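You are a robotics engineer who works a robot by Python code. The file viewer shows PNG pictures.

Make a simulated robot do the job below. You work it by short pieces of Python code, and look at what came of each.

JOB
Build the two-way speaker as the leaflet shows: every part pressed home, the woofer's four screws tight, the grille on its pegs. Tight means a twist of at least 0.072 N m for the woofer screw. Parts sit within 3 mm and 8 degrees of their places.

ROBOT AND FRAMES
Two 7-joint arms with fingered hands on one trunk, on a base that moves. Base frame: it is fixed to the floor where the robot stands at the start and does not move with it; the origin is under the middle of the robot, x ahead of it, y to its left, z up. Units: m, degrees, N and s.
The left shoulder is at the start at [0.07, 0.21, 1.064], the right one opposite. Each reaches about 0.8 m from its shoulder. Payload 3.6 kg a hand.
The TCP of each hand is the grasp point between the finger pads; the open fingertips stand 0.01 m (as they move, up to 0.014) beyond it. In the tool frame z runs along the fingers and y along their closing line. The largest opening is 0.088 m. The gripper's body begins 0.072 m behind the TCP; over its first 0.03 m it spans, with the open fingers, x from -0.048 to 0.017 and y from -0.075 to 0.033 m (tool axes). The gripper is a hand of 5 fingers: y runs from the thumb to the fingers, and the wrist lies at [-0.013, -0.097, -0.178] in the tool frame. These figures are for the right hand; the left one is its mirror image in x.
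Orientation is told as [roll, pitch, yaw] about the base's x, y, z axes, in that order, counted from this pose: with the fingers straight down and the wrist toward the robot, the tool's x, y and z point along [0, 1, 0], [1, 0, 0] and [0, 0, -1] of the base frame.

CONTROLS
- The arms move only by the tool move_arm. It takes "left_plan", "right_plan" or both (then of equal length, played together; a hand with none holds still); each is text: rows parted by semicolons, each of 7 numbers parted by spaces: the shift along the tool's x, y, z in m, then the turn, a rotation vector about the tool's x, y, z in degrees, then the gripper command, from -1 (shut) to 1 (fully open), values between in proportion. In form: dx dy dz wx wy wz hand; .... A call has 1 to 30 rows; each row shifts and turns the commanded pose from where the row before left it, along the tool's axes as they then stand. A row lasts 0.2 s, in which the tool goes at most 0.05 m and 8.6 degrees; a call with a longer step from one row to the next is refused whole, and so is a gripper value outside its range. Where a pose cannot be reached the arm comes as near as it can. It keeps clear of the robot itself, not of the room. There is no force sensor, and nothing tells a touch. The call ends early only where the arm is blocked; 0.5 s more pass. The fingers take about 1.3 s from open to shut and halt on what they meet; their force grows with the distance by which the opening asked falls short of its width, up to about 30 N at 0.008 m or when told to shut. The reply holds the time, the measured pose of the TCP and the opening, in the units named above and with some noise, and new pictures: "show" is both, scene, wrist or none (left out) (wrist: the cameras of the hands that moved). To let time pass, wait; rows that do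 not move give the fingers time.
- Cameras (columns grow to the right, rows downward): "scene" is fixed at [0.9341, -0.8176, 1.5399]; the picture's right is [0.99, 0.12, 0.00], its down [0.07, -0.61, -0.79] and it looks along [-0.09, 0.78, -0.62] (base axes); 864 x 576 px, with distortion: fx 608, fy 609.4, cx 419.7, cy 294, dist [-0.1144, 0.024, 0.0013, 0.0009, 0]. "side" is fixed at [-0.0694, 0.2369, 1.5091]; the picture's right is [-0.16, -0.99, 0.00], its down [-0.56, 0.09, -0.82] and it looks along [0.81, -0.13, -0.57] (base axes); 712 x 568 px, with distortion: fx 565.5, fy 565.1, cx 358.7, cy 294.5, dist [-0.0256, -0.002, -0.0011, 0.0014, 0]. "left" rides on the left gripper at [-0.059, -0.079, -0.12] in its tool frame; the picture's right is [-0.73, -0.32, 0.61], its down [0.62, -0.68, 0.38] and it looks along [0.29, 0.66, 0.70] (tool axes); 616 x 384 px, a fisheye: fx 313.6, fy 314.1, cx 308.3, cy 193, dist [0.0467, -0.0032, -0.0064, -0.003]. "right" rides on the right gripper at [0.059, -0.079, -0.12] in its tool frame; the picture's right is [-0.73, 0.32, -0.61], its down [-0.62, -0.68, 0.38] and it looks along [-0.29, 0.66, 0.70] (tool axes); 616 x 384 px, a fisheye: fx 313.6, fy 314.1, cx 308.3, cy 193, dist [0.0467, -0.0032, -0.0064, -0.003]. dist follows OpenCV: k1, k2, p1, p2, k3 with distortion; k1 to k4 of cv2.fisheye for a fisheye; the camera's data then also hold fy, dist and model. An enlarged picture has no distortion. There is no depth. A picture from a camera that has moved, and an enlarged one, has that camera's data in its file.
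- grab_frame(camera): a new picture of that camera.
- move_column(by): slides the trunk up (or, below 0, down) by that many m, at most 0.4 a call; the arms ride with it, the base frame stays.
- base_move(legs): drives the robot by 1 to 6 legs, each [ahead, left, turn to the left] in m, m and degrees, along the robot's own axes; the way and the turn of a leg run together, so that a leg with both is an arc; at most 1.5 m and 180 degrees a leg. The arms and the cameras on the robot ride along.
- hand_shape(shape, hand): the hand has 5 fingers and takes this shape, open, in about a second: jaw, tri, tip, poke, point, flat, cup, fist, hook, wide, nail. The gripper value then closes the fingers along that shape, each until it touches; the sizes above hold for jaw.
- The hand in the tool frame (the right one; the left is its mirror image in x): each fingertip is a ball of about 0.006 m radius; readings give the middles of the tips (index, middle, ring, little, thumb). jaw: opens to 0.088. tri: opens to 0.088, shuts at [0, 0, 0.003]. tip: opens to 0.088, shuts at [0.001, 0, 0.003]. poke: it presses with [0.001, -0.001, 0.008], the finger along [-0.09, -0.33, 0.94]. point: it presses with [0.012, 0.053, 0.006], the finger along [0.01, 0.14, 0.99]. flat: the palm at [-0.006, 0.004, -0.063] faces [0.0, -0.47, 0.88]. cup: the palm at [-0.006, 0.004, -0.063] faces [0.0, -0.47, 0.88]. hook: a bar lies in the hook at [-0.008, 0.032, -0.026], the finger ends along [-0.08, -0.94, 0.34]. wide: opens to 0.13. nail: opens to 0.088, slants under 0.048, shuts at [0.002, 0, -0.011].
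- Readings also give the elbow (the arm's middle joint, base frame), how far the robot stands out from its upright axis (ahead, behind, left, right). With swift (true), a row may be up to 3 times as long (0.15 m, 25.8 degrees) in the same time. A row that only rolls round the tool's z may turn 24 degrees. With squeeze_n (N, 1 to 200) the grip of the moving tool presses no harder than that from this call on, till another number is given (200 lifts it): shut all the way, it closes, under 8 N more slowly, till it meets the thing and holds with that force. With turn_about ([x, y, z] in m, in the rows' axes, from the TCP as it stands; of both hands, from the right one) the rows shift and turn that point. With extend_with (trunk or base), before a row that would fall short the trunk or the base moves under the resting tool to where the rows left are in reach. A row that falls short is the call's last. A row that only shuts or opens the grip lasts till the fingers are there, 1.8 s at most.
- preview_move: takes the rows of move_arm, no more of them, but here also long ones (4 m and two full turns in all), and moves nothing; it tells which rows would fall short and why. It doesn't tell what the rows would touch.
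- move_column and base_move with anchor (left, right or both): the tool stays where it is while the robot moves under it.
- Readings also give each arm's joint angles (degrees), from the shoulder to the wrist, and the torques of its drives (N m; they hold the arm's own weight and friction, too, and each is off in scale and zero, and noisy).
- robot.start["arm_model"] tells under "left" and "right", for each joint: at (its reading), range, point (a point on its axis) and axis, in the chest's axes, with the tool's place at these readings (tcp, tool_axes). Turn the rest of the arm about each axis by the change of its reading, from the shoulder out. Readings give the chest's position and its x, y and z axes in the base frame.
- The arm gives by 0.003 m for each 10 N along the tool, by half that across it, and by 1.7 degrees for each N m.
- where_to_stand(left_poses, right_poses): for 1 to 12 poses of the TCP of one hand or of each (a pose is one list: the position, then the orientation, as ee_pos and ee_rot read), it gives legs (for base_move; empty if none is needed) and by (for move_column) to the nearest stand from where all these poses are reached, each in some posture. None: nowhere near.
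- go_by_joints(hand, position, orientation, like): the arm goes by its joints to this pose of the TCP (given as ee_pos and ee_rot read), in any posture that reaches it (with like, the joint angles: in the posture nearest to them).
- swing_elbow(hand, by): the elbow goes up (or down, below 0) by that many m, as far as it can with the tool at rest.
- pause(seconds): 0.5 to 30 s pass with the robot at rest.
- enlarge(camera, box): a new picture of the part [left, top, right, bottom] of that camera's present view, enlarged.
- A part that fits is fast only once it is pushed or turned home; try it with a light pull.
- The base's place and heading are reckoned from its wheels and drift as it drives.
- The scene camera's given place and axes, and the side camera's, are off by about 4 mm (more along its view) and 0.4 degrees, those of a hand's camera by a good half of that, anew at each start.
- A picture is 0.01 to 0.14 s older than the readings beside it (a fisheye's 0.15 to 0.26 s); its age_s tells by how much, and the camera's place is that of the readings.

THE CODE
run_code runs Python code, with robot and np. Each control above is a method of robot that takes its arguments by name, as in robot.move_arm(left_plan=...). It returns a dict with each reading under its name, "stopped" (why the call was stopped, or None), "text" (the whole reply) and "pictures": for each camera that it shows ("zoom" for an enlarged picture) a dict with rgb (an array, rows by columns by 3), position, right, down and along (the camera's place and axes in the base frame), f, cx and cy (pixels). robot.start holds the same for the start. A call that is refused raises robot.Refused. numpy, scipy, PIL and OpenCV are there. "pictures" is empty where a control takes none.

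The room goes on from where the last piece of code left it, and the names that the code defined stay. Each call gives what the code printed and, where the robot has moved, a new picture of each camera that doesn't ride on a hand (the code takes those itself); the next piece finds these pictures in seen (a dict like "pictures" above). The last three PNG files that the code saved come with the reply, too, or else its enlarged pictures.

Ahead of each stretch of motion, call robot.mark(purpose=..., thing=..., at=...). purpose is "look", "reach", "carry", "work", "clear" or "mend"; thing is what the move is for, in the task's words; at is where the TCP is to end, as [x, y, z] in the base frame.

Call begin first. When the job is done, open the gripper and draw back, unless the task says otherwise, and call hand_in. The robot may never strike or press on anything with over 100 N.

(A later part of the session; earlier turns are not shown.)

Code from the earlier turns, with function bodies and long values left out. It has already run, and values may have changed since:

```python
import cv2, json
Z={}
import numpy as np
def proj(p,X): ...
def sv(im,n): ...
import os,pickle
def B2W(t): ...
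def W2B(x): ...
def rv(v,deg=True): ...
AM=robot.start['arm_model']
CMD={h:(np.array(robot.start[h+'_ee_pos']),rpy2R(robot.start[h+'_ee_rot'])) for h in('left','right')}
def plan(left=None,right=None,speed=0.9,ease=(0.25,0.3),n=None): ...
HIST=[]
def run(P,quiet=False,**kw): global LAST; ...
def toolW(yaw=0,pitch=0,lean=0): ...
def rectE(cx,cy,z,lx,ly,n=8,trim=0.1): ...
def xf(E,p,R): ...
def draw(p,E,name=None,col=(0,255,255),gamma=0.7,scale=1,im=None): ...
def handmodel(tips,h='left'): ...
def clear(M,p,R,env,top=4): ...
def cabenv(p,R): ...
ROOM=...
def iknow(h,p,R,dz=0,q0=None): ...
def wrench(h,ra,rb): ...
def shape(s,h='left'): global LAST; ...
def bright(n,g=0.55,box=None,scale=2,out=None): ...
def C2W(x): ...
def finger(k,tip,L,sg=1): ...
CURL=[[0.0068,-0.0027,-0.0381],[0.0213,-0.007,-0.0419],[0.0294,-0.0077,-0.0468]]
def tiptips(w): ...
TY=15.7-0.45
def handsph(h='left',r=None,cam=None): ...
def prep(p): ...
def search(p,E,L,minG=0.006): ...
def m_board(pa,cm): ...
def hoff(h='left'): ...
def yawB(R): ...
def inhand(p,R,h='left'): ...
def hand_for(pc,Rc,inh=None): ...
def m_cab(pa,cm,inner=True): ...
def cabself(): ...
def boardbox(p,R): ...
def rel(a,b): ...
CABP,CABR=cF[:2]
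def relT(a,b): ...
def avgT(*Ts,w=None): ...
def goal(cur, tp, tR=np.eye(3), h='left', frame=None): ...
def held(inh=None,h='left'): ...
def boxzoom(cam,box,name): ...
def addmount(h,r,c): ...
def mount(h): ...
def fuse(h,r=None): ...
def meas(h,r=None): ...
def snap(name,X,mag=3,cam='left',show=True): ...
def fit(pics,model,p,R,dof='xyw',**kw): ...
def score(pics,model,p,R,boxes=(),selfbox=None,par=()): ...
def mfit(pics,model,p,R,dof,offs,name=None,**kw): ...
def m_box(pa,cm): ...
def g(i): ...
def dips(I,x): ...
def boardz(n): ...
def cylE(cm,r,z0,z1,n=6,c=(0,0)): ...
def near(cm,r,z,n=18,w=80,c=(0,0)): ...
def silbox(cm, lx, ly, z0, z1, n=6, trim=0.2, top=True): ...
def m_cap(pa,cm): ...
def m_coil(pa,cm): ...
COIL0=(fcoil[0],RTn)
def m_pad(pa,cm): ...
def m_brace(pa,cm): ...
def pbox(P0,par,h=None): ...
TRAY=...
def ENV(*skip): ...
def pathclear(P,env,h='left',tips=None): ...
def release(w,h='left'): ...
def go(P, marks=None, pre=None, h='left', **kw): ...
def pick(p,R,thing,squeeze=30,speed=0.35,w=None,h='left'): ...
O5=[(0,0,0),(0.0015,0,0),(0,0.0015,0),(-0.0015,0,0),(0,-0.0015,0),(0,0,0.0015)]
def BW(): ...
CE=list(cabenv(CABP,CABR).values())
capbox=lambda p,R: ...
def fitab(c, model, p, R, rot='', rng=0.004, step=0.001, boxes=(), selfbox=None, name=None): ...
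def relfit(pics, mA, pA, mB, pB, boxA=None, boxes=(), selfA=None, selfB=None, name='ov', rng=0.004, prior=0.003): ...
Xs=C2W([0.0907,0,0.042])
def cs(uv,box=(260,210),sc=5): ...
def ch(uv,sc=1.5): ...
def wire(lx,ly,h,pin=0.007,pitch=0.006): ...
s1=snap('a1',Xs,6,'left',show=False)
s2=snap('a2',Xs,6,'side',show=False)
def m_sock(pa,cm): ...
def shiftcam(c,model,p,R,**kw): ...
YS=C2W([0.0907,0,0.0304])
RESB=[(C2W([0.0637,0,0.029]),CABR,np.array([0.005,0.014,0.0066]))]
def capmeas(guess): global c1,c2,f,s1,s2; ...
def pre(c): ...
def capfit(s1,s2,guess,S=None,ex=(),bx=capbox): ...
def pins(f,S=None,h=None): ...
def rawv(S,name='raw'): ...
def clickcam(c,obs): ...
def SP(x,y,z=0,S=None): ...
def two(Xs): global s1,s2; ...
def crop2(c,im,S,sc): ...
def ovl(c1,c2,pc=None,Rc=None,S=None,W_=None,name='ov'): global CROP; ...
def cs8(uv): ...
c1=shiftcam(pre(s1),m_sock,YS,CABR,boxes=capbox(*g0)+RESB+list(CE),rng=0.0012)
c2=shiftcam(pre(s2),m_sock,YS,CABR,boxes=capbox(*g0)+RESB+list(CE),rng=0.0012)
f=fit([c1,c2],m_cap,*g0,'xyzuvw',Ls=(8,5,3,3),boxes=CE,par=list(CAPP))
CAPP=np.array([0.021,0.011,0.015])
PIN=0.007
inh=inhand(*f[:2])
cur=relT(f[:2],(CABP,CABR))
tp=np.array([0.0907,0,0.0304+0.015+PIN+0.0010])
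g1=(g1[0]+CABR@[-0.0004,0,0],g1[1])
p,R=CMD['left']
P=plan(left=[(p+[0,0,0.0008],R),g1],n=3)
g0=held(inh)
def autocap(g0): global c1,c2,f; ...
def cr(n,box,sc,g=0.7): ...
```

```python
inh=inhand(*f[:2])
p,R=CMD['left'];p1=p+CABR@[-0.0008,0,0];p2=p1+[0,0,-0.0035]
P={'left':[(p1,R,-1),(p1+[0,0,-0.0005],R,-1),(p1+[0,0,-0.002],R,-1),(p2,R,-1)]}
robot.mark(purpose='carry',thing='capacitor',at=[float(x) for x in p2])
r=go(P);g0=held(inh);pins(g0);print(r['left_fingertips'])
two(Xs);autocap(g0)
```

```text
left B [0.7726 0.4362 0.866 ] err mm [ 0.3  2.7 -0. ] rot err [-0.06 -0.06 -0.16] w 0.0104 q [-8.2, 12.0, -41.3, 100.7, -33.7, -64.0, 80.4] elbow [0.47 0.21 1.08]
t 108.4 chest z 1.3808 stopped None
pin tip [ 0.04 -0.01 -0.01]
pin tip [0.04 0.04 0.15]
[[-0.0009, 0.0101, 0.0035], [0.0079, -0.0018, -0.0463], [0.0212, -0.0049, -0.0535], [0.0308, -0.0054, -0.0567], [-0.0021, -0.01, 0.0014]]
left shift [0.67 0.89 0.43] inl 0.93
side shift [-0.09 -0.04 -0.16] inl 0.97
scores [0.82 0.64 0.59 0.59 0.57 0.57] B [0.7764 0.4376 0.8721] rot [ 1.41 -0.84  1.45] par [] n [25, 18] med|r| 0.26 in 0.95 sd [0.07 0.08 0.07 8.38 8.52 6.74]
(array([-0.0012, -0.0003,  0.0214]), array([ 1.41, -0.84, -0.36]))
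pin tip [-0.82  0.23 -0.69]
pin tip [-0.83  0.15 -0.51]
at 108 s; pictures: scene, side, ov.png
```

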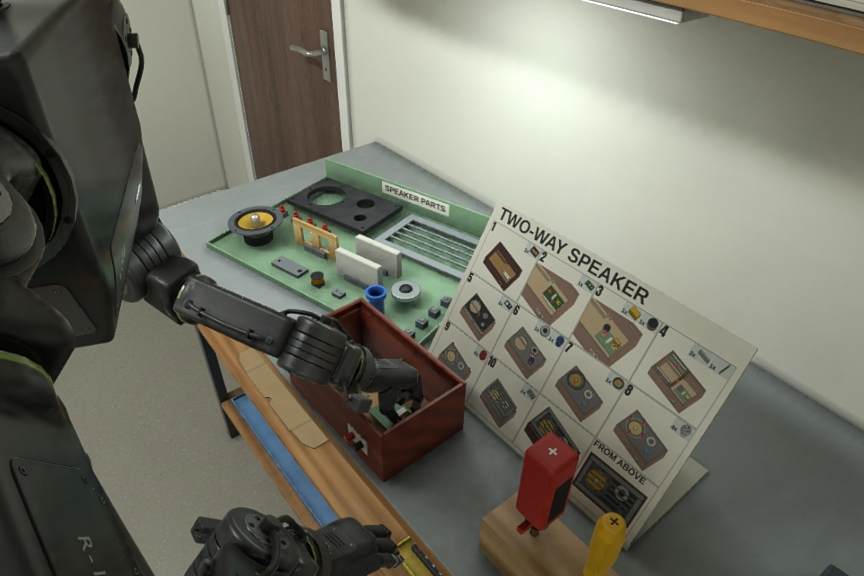

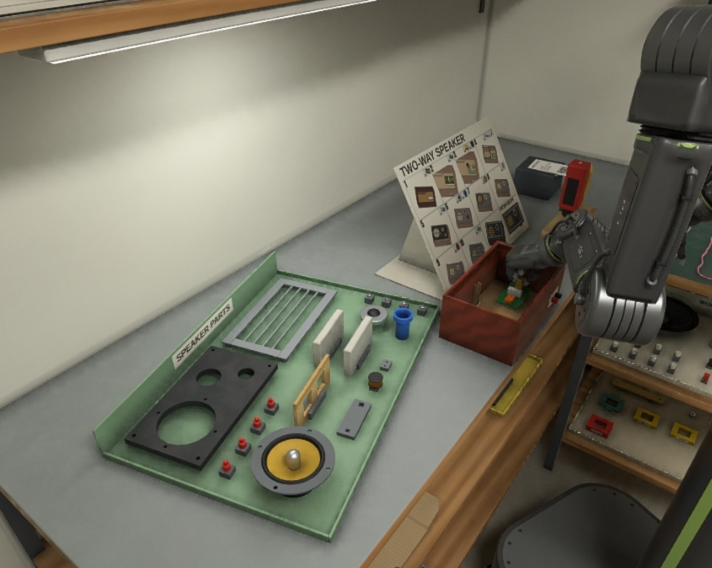

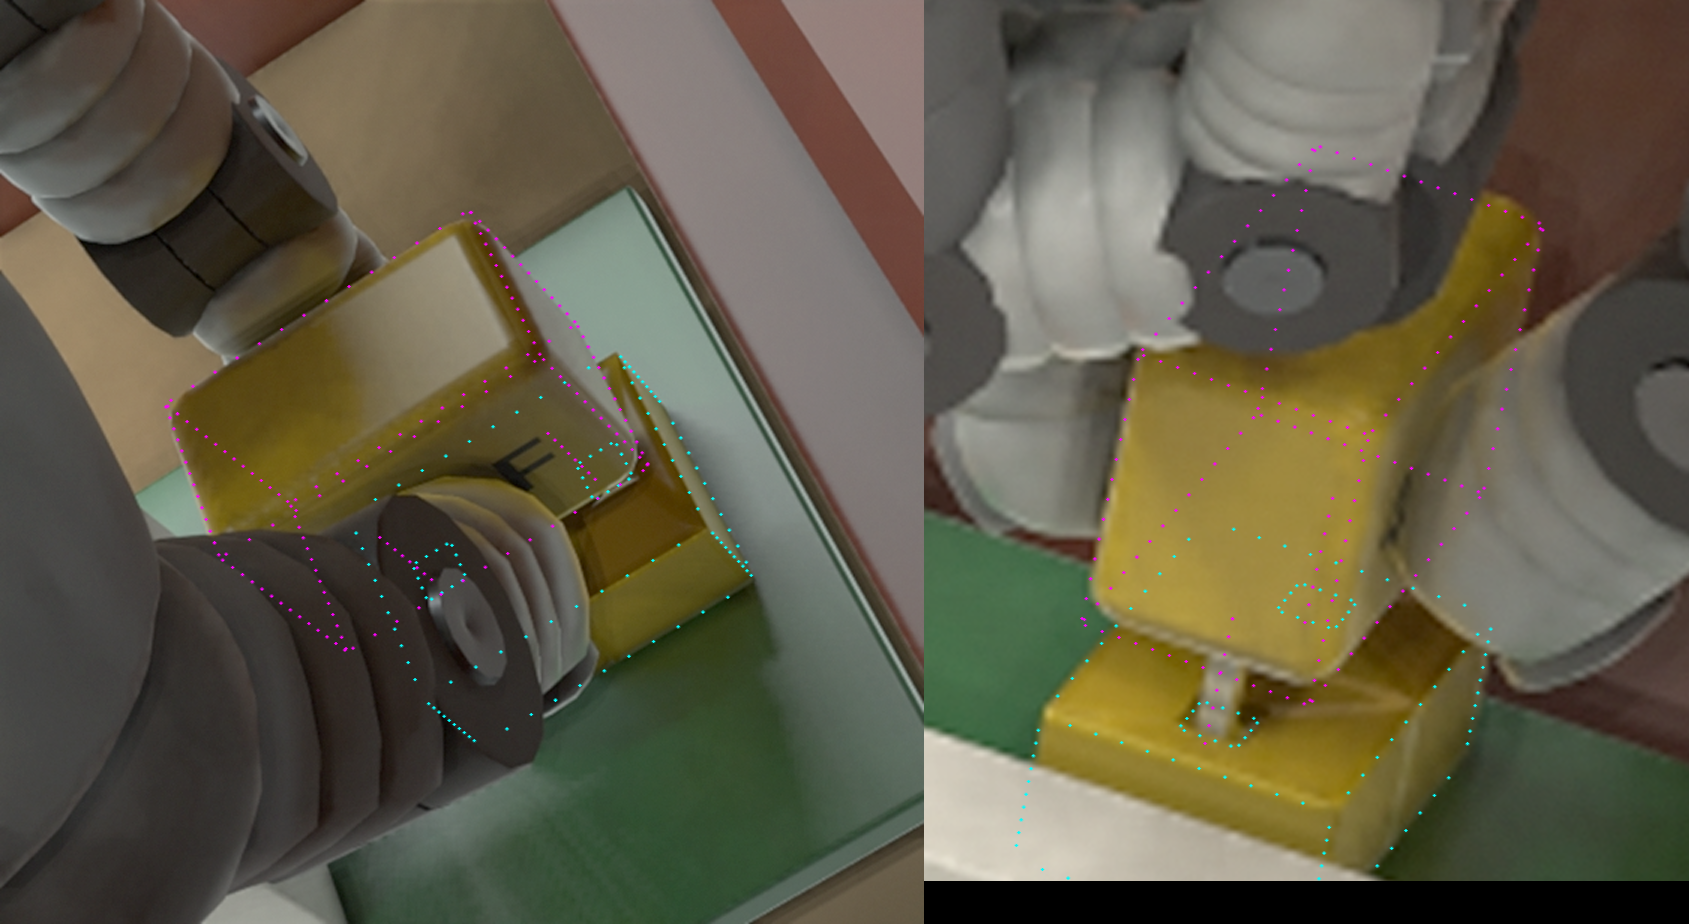

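```python
def zav(X,name='zav',n=3):
    Z[name]=dict(snap('z3',X,40,'side',show=False));Z[name]['rgb']=np.mean([snap('z3',X,40,'side',show=False)['rgb'].astype(float) for k in range(n)],0).astype(np.uint8)
Z['zold']=Z['zav'];zav(SP(-6,0,0))
sv(np.hstack([cr('zold',(340,270,430,360),9),cr('zav',(340,270,430,360),9)]),'cmp.png')
print(wrench('left',HIST[-2],HIST[-1]))
for r in HIST[-6:]: print(r['left_joint torques'])
```

```text
(array([-3.9602, -0.3883, -0.8569]), array([-0.3272, -0.6395, -0.5555]))
[2.78, -2.57, -1.29, 5.38, -0.44, 0.23, -0.1]
[2.98, -2.52, -1.38, 5.4, -0.47, 0.21, -0.09]
[3.14, -0.47, -0.43, 5.42, -0.36, 0.34, -0.12]
[3.09, -1.64, -0.84, 4.81, -0.47, 0.08, -0.16]
[3.23, -1.77, -0.9, 5.08, -0.45, 0.19, -0.13]
[1.94, -0.6, -0.78, 4.4, -0.03, 0.08, -0.18]
at 108 s; pictures: cmp.png
```

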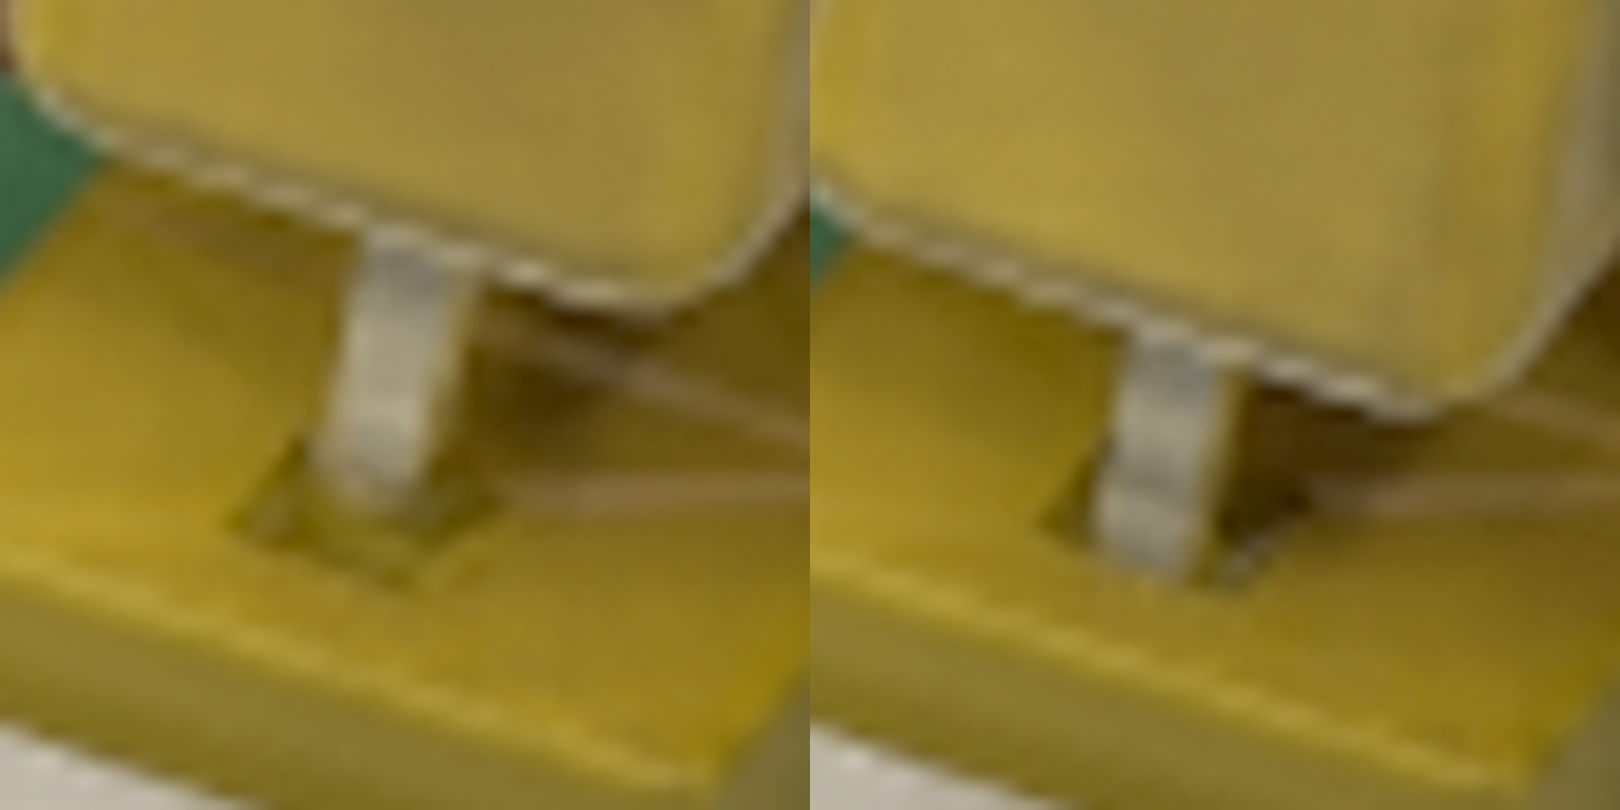

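```python
inh=inhand(*f[:2])
p,R=CMD['left']
P={'left':[(p+CABR@[0.0005*k,0,-0.0002*k],R,-1) for k in(1,2,3)]}
robot.mark(purpose='work',thing='capacitor',at=[float(x) for x in P['left'][-1][0]])
r=go(P);g0=held(inh);pins(g0);print(r['left_fingertips'])
two(Xs);autocap(g0)
Z['zold']=Z['zav'];zav(SP(-6,0,0))
sv(np.hstack([cr('zold',(340,270,430,360),9),cr('zav',(340,270,430,360),9)]),'cmp.png')
```

```text
left B [0.7741 0.4362 0.8647] err mm [ 0.2  2.8 -0.8] rot err [-0.13  0.04 -0.17] w 0.0104 q [-8.0, 11.8, -41.3, 100.4, -33.7, -64.0, 80.4] elbow [0.47 0.21 1.08]
t 109.5 chest z 1.3807 stopped None
pin tip [ 0.64  0.25 -2.06]
pin tip [ 0.64  0.17 -1.9 ]
[[-0.0009, 0.0101, 0.0035], [0.0079, -0.0018, -0.0463], [0.0212, -0.0049, -0.0535], [0.0308, -0.0054, -0.0567], [-0.0021, -0.01, 0.0014]]
left shift [ 1.18  0.26 -0.1 ] inl 1.00
side shift [-0.09 -0.05 -0.16] inl 0.94
scores [0.67 0.56 0.53 0.5  0.47 0.44] B [0.7772 0.4381 0.8714] rot [0.16 0.04 1.17] par [] n [25, 20] med|r| 0.42 in 0.78 sd [0.08 0.08 0.09 8.86 9.63 5.23]
(array([-0.0004,  0.0002,  0.0207]), array([ 0.16,  0.04, -0.64]))
pin tip [-0.38  0.28 -1.33]
pin tip [-0.38  0.15 -1.34]
at 110 s; pictures: scene, side, ov.png, cmp.png
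```

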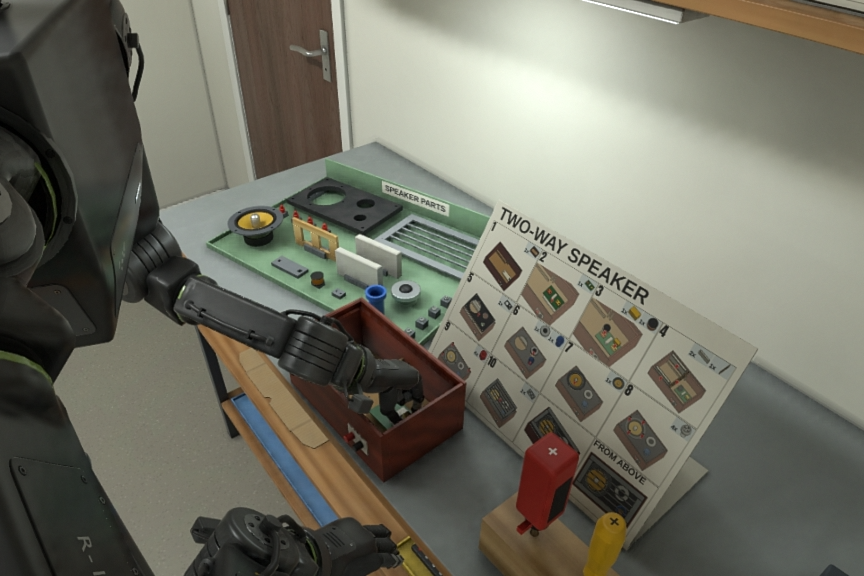

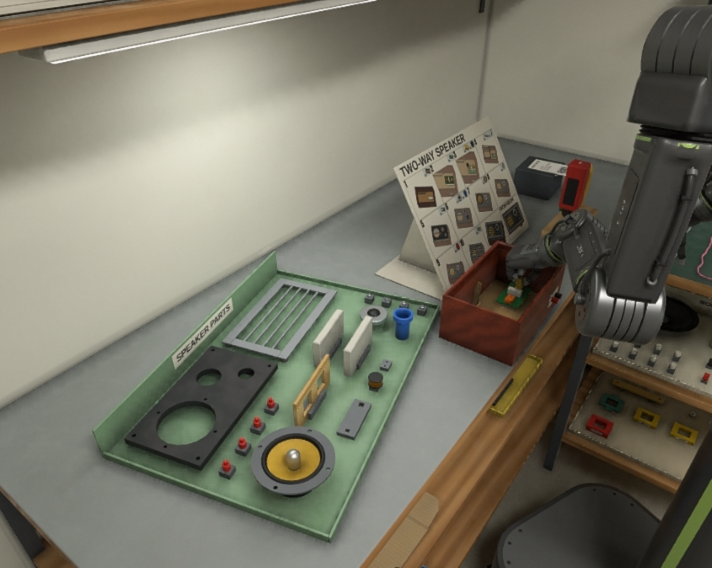

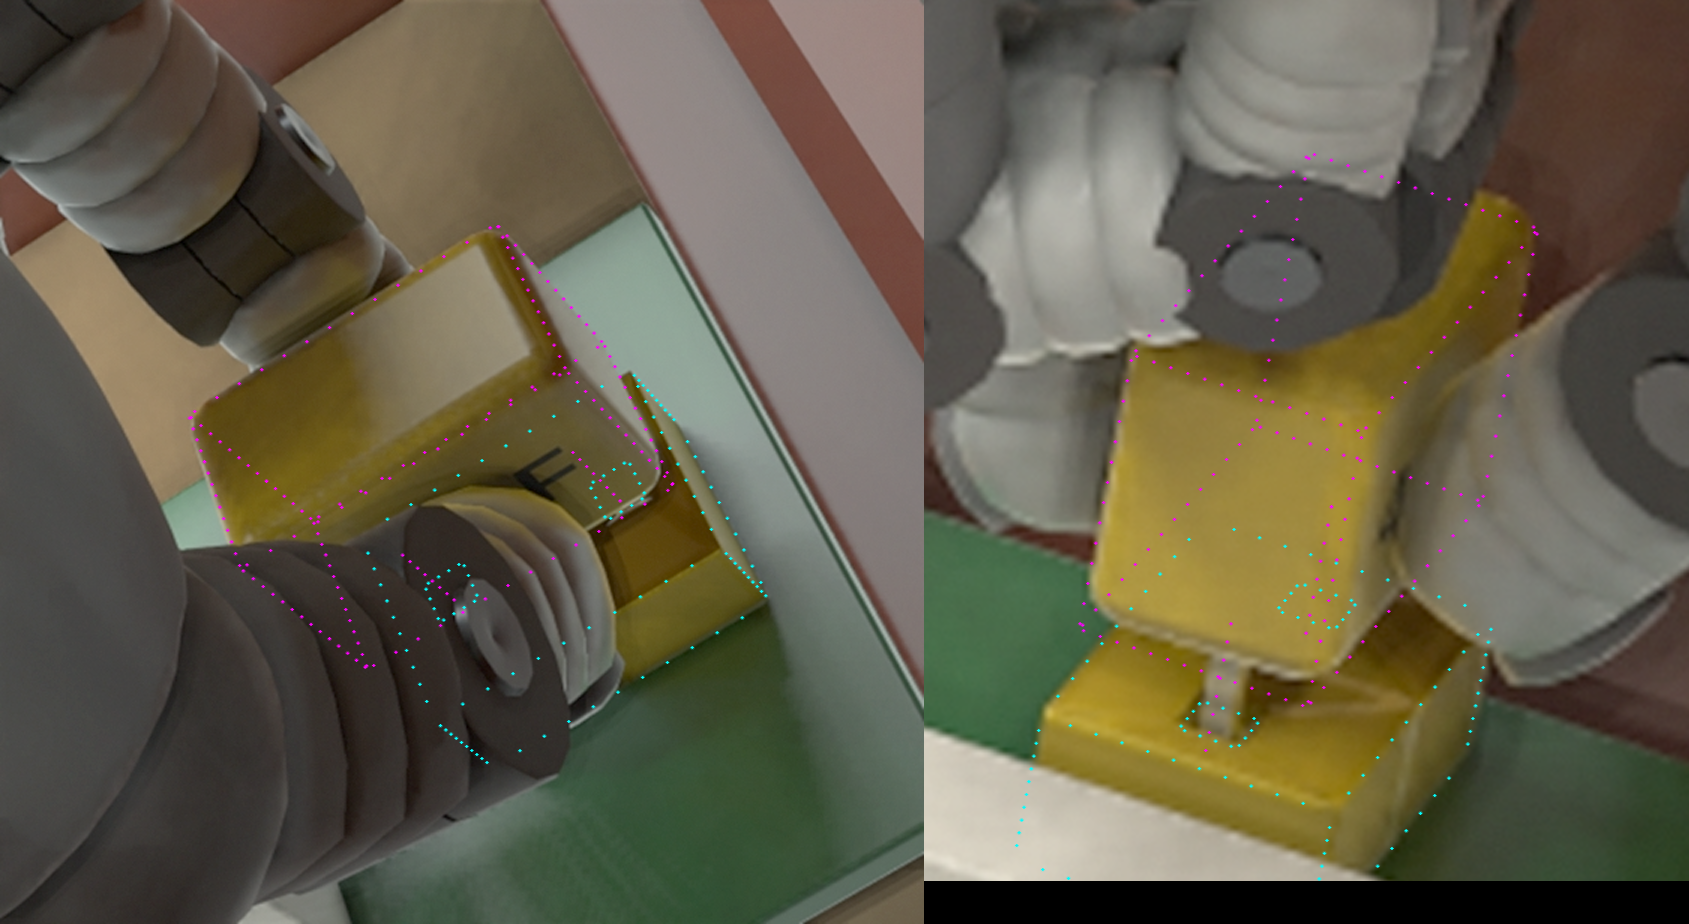

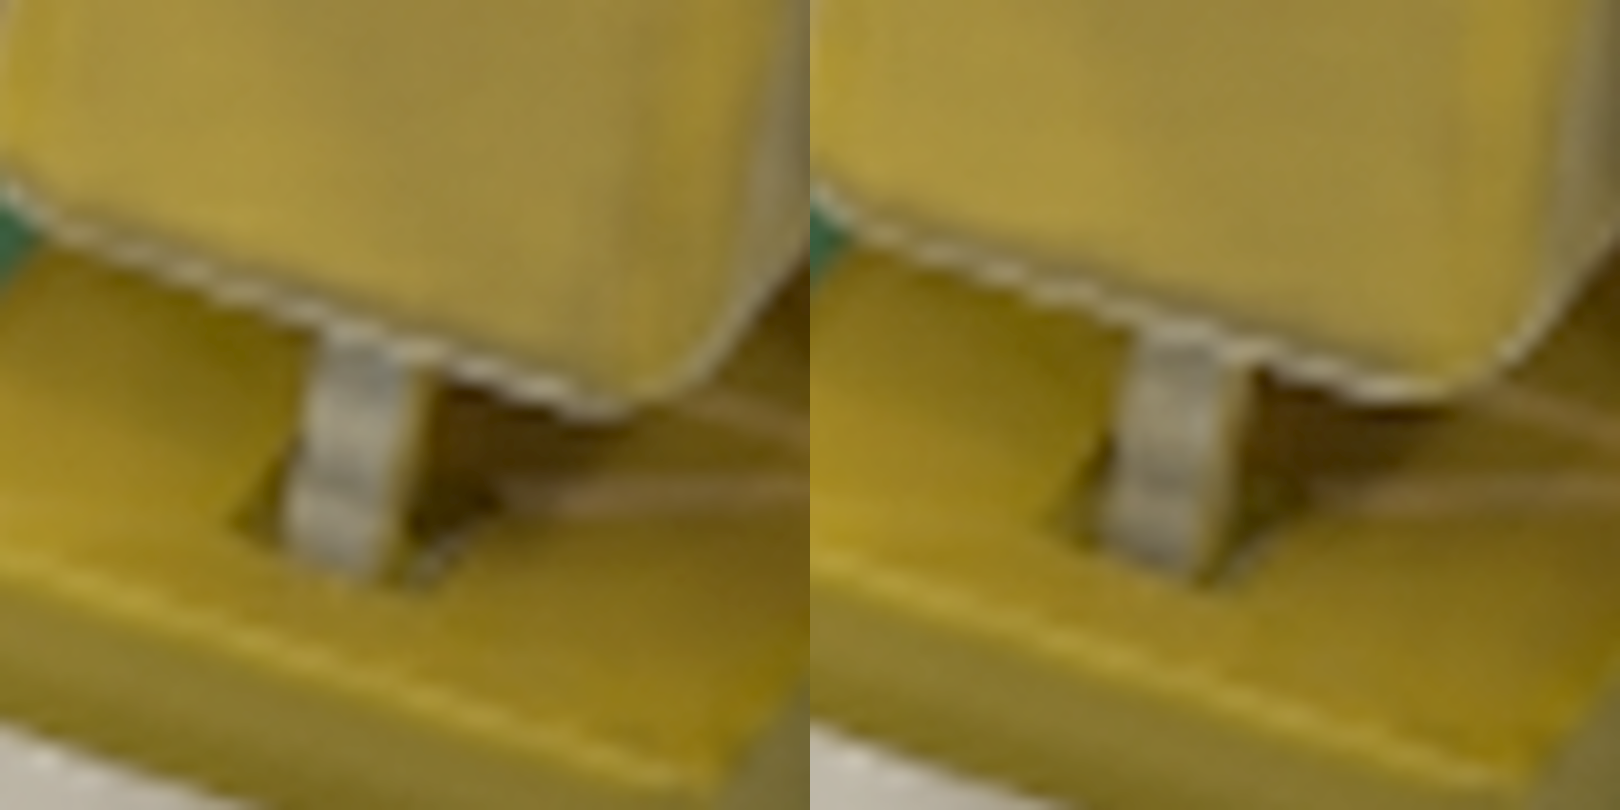

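```python
inh=inhand(*f[:2])
p,R=CMD['left']
P={'left':[(p+CABR@[0.0001*k,0,-0.0018*k],R,-1) for k in(1,2,3,4)]}
robot.mark(purpose='work',thing='capacitor',at=[float(x) for x in P['left'][-1][0]])
r=go(P);g0=held(inh);pins(g0);print(r['left_fingertips'],wrench('left',HIST[-2],HIST[-1]))
two(Xs);autocap(g0)
```

```text
left B [0.7743 0.4365 0.8587] err mm [-0.   3.   0.4] rot err [ 0.02  0.01 -0.15] w 0.0104 q [-8.0, 11.6, -41.3, 98.9, -34.2, -62.8, 81.1] elbow [0.47 0.21 1.08]
t 110.7 chest z 1.3808 stopped None
pin tip [-0.24  0.56 -7.29]
pin tip [-0.24  0.43 -7.29]
[[-0.0009, 0.0101, 0.0035], [0.0079, -0.0018, -0.0463], [0.0212, -0.0049, -0.0535], [0.0308, -0.0054, -0.0567], [-0.0021, -0.01, 0.0014]] (array([ 1.1298,  1.1387, -3.7659]), array([-0.1692,  0.253 , -0.0025]))
left shift [ 1.12  0.09 -0.21] inl 0.88
side shift [ 0.18 -0.16  0.2 ] inl 0.91
scores [0.62 0.6  0.59 0.56 0.49 0.47] B [0.7762 0.4381 0.8664] rot [ 0.61 -4.17  2.51] par [] n [17, 20] med|r| 0.35 in 0.84 sd [0.09 0.09 0.07 9.91 8.94 6.59]
(array([-0.0014,  0.0002,  0.0157]), array([ 0.61, -4.17,  0.7 ]))
pin tip [ 0.23  0.36 -6.69]
pin tip [ 0.19  0.51 -5.82]
at 111 s; pictures: scene, side, ov.png
```

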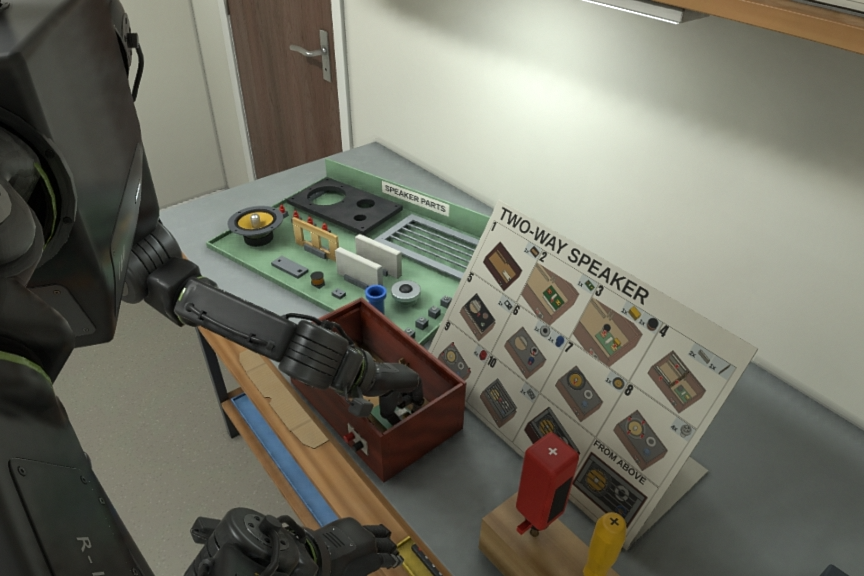

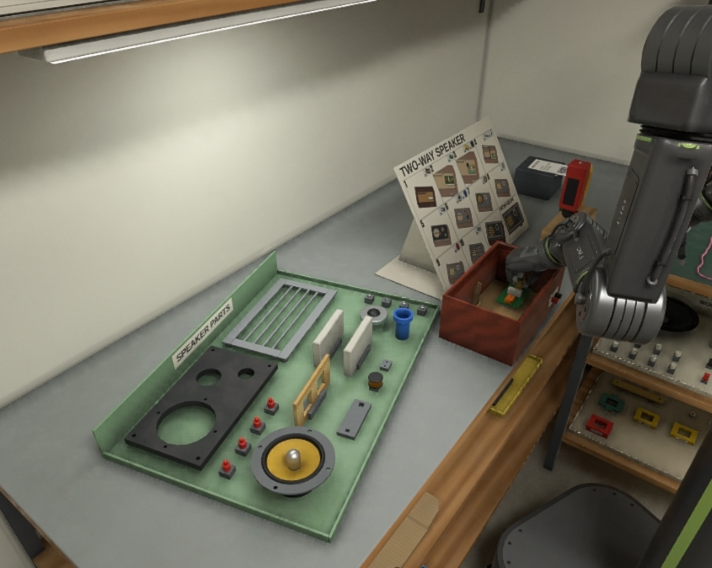

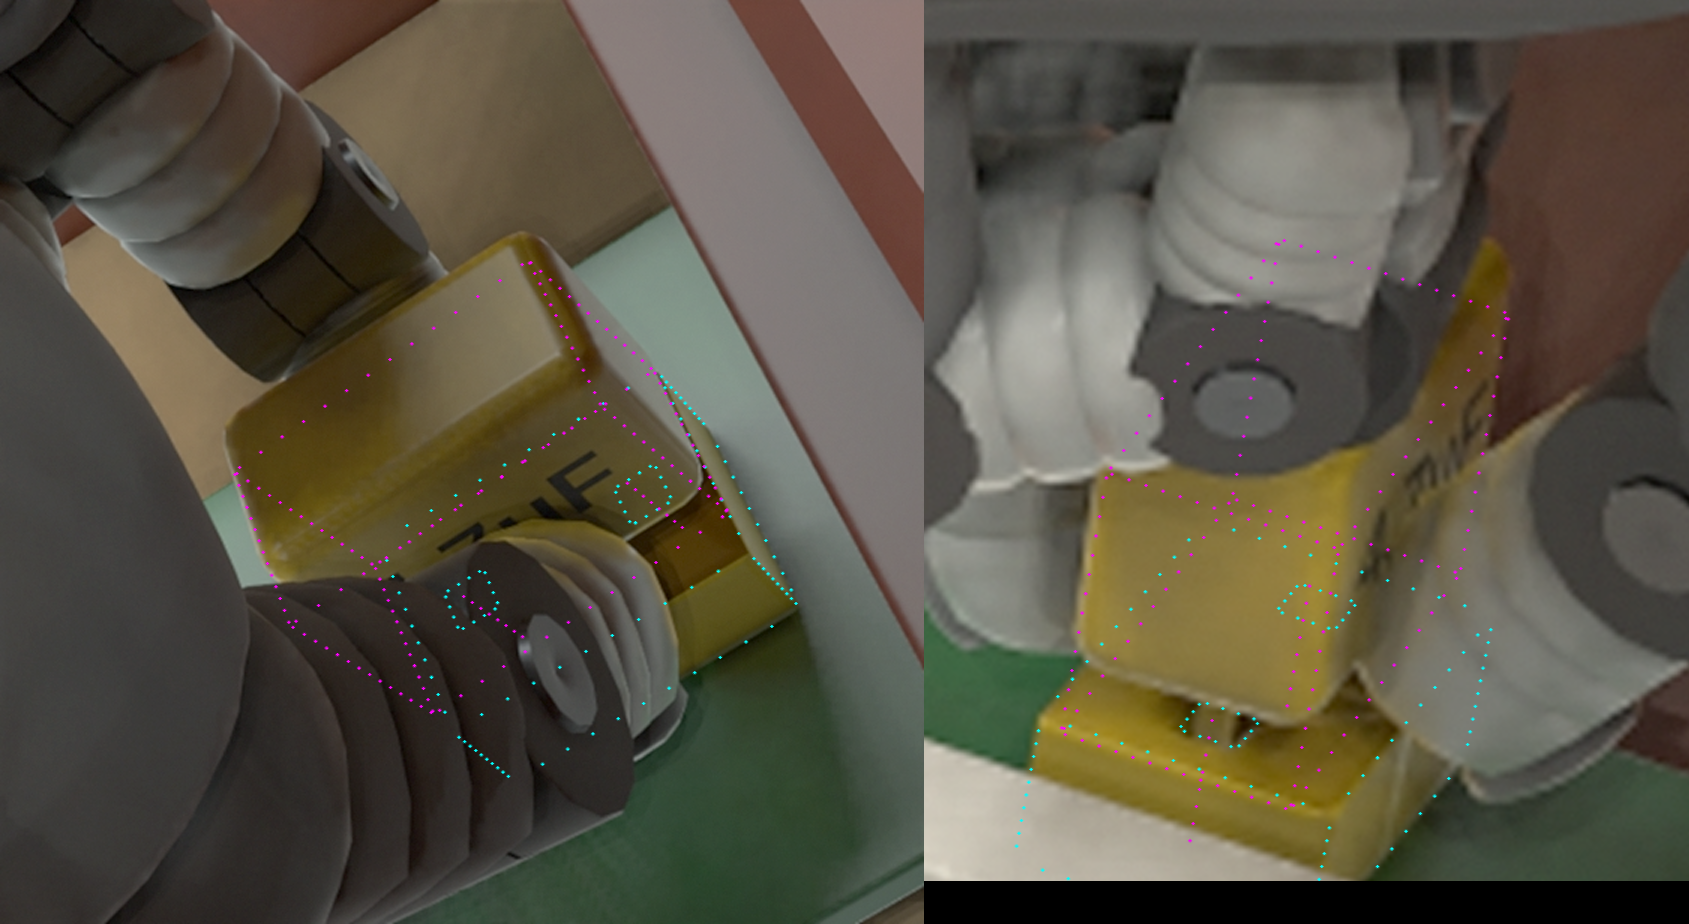

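```python
def cabextra():
    e={}
    for s in(-1,1):
        e['guide%d'%s]=(C2W([0.0043,s*0.058,0.037]),CABR,np.array([0.0095,0.005,0.025]))
        e['rail%d'%s]=(C2W([-0.059,s*0.045,0.019]),CABR,np.array([0.054,0.0025,0.007]))
    e['res']=RESB[0];e['board']=(C2W([0.0637,0,0.021]),CABR,np.array([0.042,0.024,0.0014]))
    e['capin']=(C2W([0.0907,0,0.036]),CABR,np.array([0.0105,0.007,0.014]))
    return e
def ENV(*skip): return {k:v for k,v in {**TRAY,**cabenv(CABP,CABR),**cabextra(),**ROOM}.items() if k not in skip and k!='cap'}
def tritips(w):
    y=w/2+0.006;return [[-0.005,y,0.003],[0.009,y,0.003],CURL[1],CURL[2],[0,-y,0.0025]]
OS=C2W([0.0367,0,0.0304]);cy=yawB(CABR);print(cy,TY)
for lean in(0,-6,-12):
  for pit in(0,-6,6):
    Rp=toolW(TY,pit,lean);pp_=COIL0[0]+[0,0,-0.0045]
    Rq=toolW(cy,pit,lean);pq=OS+[0,0,0.0155-0.0045]
    a=iknow('left',pp_,Rp);b=iknow('left',pq,Rq)
    print(lean,pit,'pick',a if not isinstance(a,tuple) else [np.round(x,3) for x in a][:2],'\n   place',[np.round(x,3) for x in b][:2],clear(handmodel(tritips(0.04)),pp_,Rp,ENV('coil'),1),clear(handmodel(tritips(0.04)),pq,Rq,ENV(),2))
print([ (j['range']) for j in AM['left']['joints']] if 'joints' in AM['left'] else AM['left'].keys())
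zc=snap('zc',COIL0[0]-[0,0,0.01],16,'side',show=False);zs_=snap('zs',COIL0[0]-[0,0,0.01],18,'scene',show=False)
a=draw(zc,None,scale=1.3);b=draw(zs_,None,scale=1.3);H=min(a.shape[0],b.shape[0]);sv(np.hstack([a[:H],b[:H]]),'cmp.png')
```

```text
1.8132044624034387 15.25
0 0 pick [array([-30.942,  55.224, -12.921,  95.903,  -3.004, -40.048,  88.829]), np.float64(0.0)] 
   place [array([ -8.262,  14.739, -39.504, 103.53 , -28.875, -74.1  ,  71.852]), np.float64(0.0)] [(4.3, 'index', 'pad1')] [(10.1, 'index', 'board'), (10.1, 'middle', 'board')]
0 -6 pick [array([-28.509,  57.79 , -13.936,  94.831,  10.072, -40.294,  80.543]), np.float64(0.0)] 
   place [array([ -6.455,  14.808, -37.623, 103.806, -20.753, -76.794,  67.827]), np.float64(0.0)] [(1.7, 'index', 'pad1')] [(7.4, 'index', 'board'), (7.4, 'middle', 'board')]
0 6 pick [array([-32.548,  52.4  , -12.572,  96.058, -16.105, -40.317,  96.938]), np.float64(0.0)] 
   place [array([ -9.878,  14.432, -41.196, 102.415, -37.418, -71.67 ,  76.398]), np.float64(0.0)] [(7.2, 'thumb', 'trayfloor')] [(7.4, 'thumb', 'board'), (10.5, 'thumb', 'front')]
-6 0 pick [array([-33.422,  56.283, -11.639,  94.427,  -3.971, -32.241,  94.351]), np.float64(0.0)] 
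   place [array([-10.25 ,  17.191, -38.252, 105.268, -26.636, -68.142,  75.174]), np.float64(0.0)] [(4.4, 'index', 'pad1')] [(9.2, 'middle', 'board'), (10.1, 'thumb', 'board')]
-6 -6 pick [array([-30.732,  59.784, -13.91 ,  93.396,  10.631, -32.196,  85.767]), np.float64(0.0)] 
   place [array([ -8.462,  17.284, -36.397, 105.599, -18.037, -70.995,  70.948]), np.float64(0.0)] [(1.7, 'index', 'pad1')] [(6.5, 'middle', 'board'), (7.4, 'middle', 'guide1')]
-6 6 pick [array([-35.145,  52.434, -10.105,  94.524, -18.394, -32.508, 102.502]), np.float64(0.0)] 
   place [array([-11.812,  16.894, -39.972, 104.135, -35.704, -65.624,  80.003]), np.float64(0.0)] [(7.2, 'thumb', 'trayfloor')] [(7.4, 'thumb', 'board'), (10.5, 'thumb', 'front')]
-12 0 pick [array([-35.465,  56.374, -10.11 ,  92.257,  -6.199, -24.226, 100.037]), np.float64(0.0)] 
   place [array([-12.103,  19.63 , -37.12 , 106.347, -24.726, -61.726,  78.867]), np.float64(0.0)] [(5.0, 'index', 'pad1')] [(8.0, 'middle', 'guide1'), (8.3, 'middle', 'board')]
-12 -6 pick [array([-32.468,  61.128, -14.105,  91.35 ,   9.714, -23.945,  91.639]), np.float64(0.0)] 
   place [array([-10.324,  19.811, -35.382, 106.745, -15.567, -64.694,  74.403]), np.float64(0.0)] [(2.5, 'index', 'pad1')] [(5.2, 'middle', 'guide1'), (5.6, 'middle', 'board')]
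-12 6 pick [array([-37.199,  51.264,  -7.112,  92.278, -21.901, -24.262, 107.984]), np.float64(0.0)] 
   place [array([-13.629,  19.259, -38.76 , 105.16 , -34.432, -59.144,  84.031]), np.float64(0.0)] [(7.3, 'thumb', 'trayfloor')] [(7.4, 'thumb', 'board'), (10.5, 'thumb', 'front')]
dict_keys(['at', 'range', 'point', 'axis', 'slides', 'tcp', 'tool_axes'])
at 111 s; pictures: none, as the robot has not moved
```

```python
print(np.round(AM['left']['range']),os.getcwd(),a.shape,b.shape)
sv(np.hstack([a[:H],b[:H]]),'coilv.png')
```

```text
[[ -66.  170.]
 [ -23.  147.]
 [-147.  147.]
 [   2.  144.]
 [-164.  164.]
 [ -81.   81.]
 [-172.  172.]] /workdir/runs/start0 (742, 926, 3) (749, 1123, 3)
at 111 s; pictures: none, as the robot has not moved
```

View /workdir/runs/start0/coilv.png

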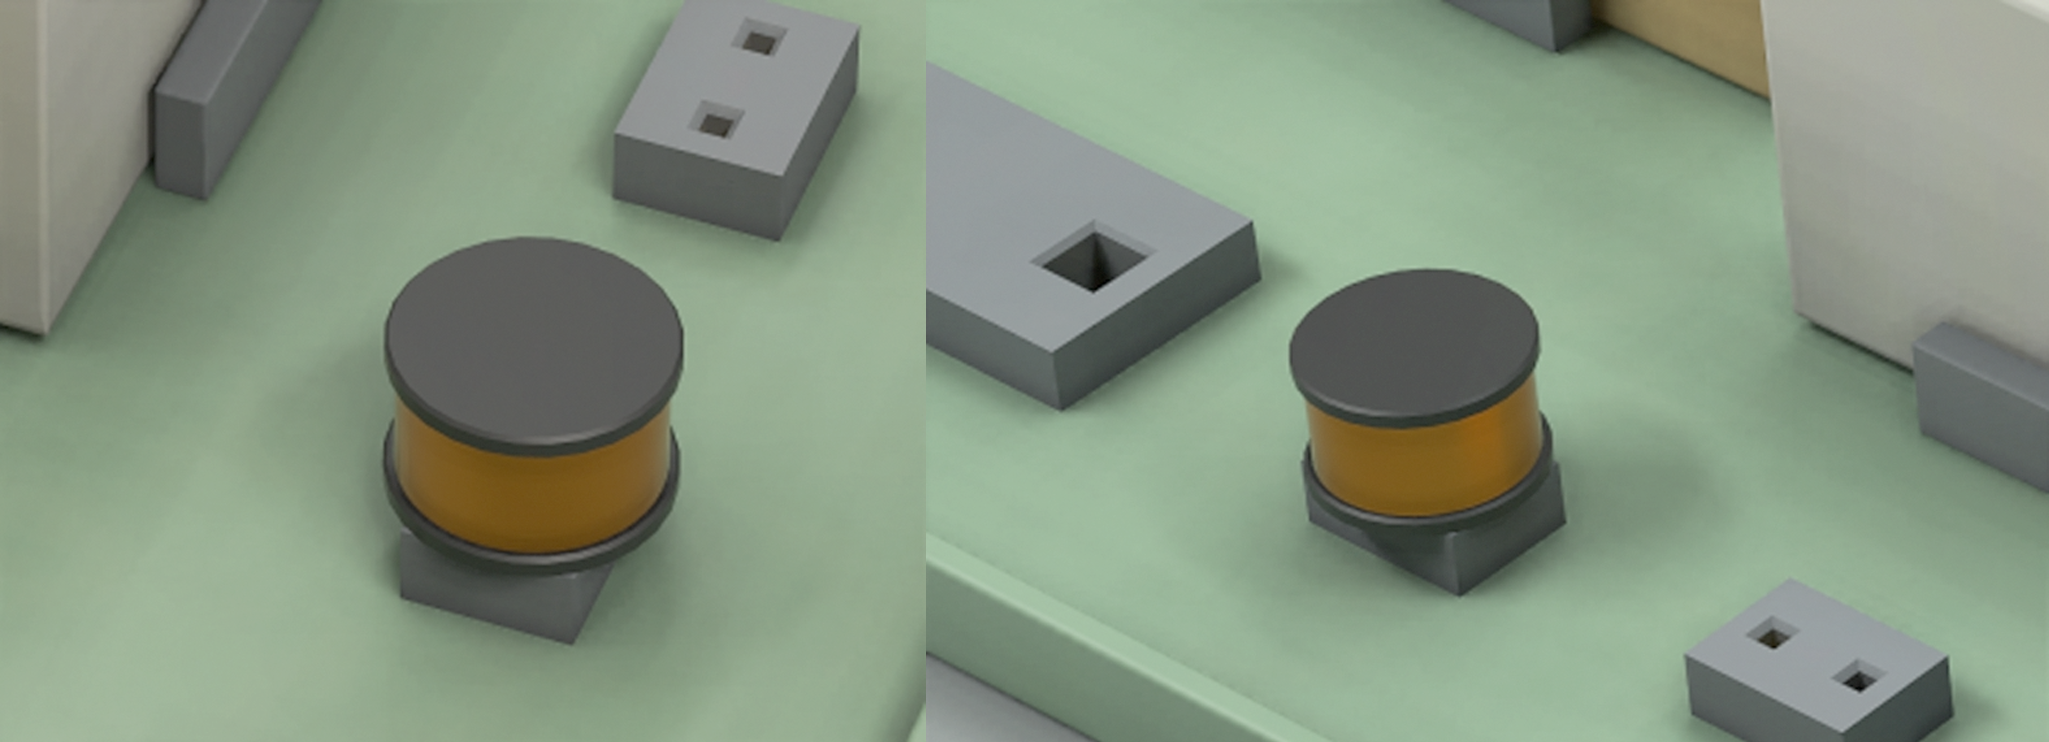

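```python
p,R=CMD['left']
RP=toolW(TY,3,-4);pG=COIL0[0]+[0,0,-0.0048]-RP@[0.002,0,0.003]
pH=pG+[0,0,0.062]
robot.mark(purpose='clear',thing='capacitor',at=[float(x) for x in p+[0,0,0.09]])
r=run({'left':release(0.024)},squeeze_n=10)
P=plan(left=[(p+[0,0,0.03],R),(p+[0,0,0.085]+B2W([-0.02,0,0]),R),(B2W([0.56,0.47,0.968]),toolW(8,2,-7)),(pH+[0,0,0.02]+B2W([0.03,-0.005,0]),RP),(pH,RP)],speed=0.85)
print(len(P['left']),pathclear(P,ENV('capin'),tips=tiptips(0.024)),clear(handmodel(tritips(0.088)),pH,RP,ENV(),2))
two(Xs);ovl(s1,s2)
```

```text
left B [0.7747 0.436  0.856 ] err mm [ 0.4  2.5 -2.2] rot err [-0.2   0.04 -0.12] w 0.0252 q [-7.9, 11.4, -41.3, 98.5, -34.3, -62.7, 81.3] elbow [0.47 0.2  1.08]
t 112.4 chest z 1.3807 stopped None
15 ((8.2, 'thumb', 'board'), 0) [(19.3, 'index', 'pad1'), (21.7, 'middle', 'pad1')]
at 112 s; pictures: scene, side, ov.png
```

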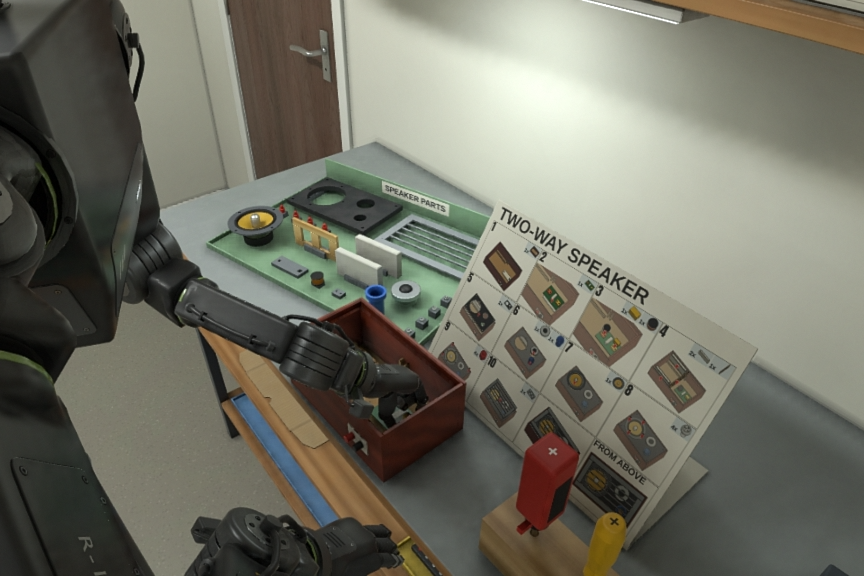

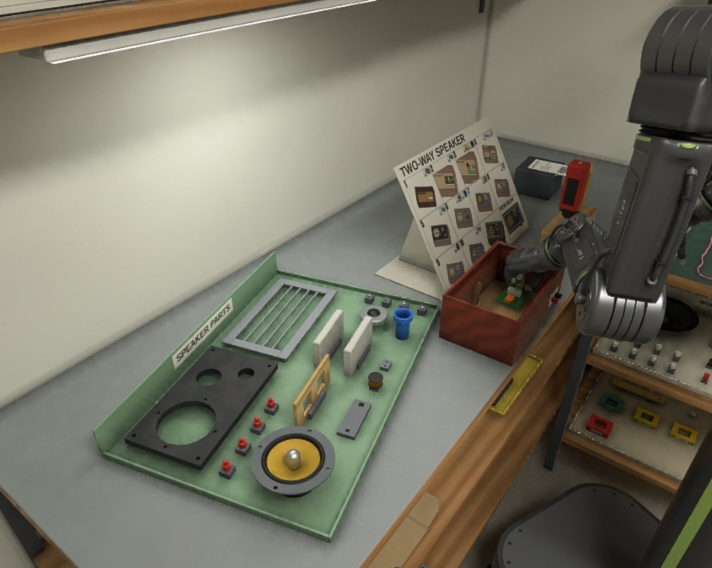

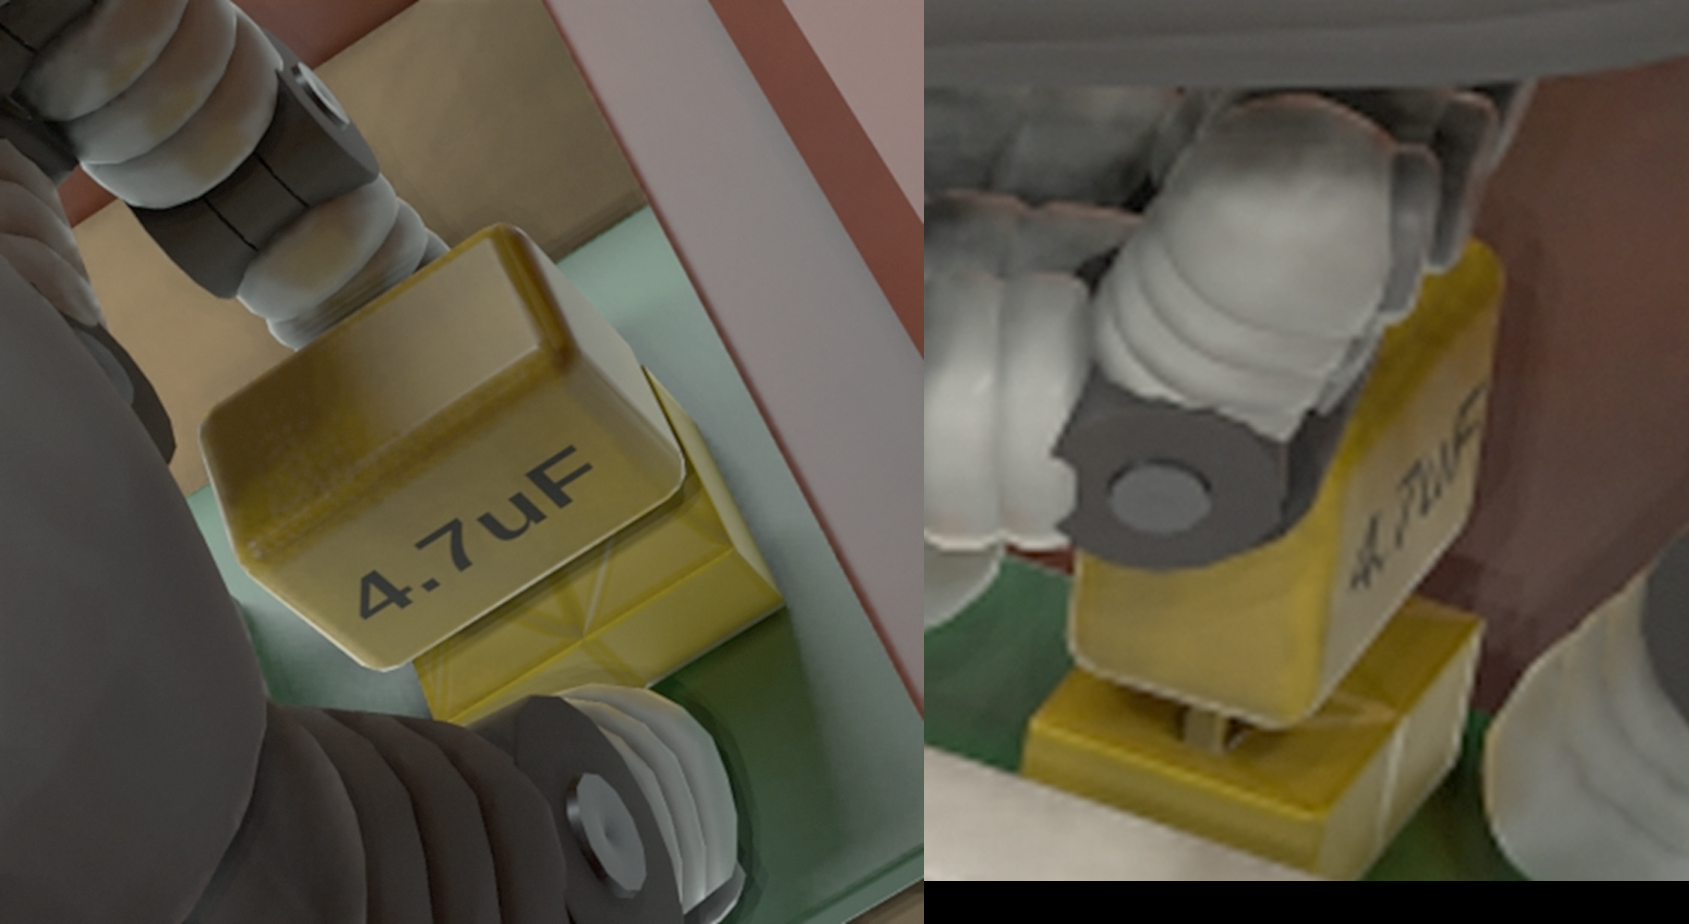

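```python
robot.mark(purpose='reach',thing='coil',at=[float(x) for x in pG])
r=go(P)
r=shape('tri');print(r['left_fingertips'])
h1=snap('h1',COIL0[0],4,'left',show=False);h2=snap('h2',COIL0[0]-[0,0,0.01],16,'side',show=False);h3=snap('h3',COIL0[0]-[0,0,0.01],18,'scene',show=False)
fF=fit([h2,h3],m_coil,*COIL0,'xyz',Ls=(14,8,5,3))
fH=fitab(h1,m_coil,*fF[:2],rng=0.004);print('hand cam offset',np.round(W2B(fH[0][0]-fF[0])*1000,2),fH[2],W2B(fF[0]-COIL0[0]))
a=draw(h1,fH[3],scale=1.2);b=draw(h2,xf(m_coil([],(h2['position']-fF[0])@fF[1]),*fF[:2]),scale=1.2);H=min(a.shape[0],b.shape[0]);sv(np.hstack([a[:H],b[:H]]),'cmp.png')
YS2=snap('y2',YS,16,'side',show=False);bright('y2',0.7,scale=1.3)
```

```text
left B [0.3717 0.5247 0.9049] err mm [ 0.1  1.3 -2.3] rot err [ 0.01 -0.12  0.03] w 0.0252 q [-40.9, 36.5, 15.8, 109.2, 8.4, -42.7, 56.4] elbow [0.29 0.15 1.18]
t 116.6 chest z 1.3808 stopped None
tri 0.0767 [[-0.0071, 0.0495, 0.0018], [0.0075, 0.0454, 0.0033], [0.0211, -0.0059, -0.0451], [0.0311, -0.0068, -0.0517], [-0.0002, -0.0492, 0.0013]] 117.5
[[-0.0071, 0.0495, 0.0018], [0.0075, 0.0454, 0.0033], [0.0211, -0.0059, -0.0451], [0.0311, -0.0068, -0.0517], [-0.0002, -0.0492, 0.0013]]
B [0.3699 0.5231 0.8468] rot [ 0.    0.   15.25] par [] n [54, 54] med|r| 0.56 in 0.89 sd [0.04 0.04 0.04]
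hand cam offset [-1.14  0.61  0.69] 0.8518518518518519 [ 0.0001 -0.     -0.0001]
at 118 s; pictures: scene, side, cmp.png, y2_b.png
```

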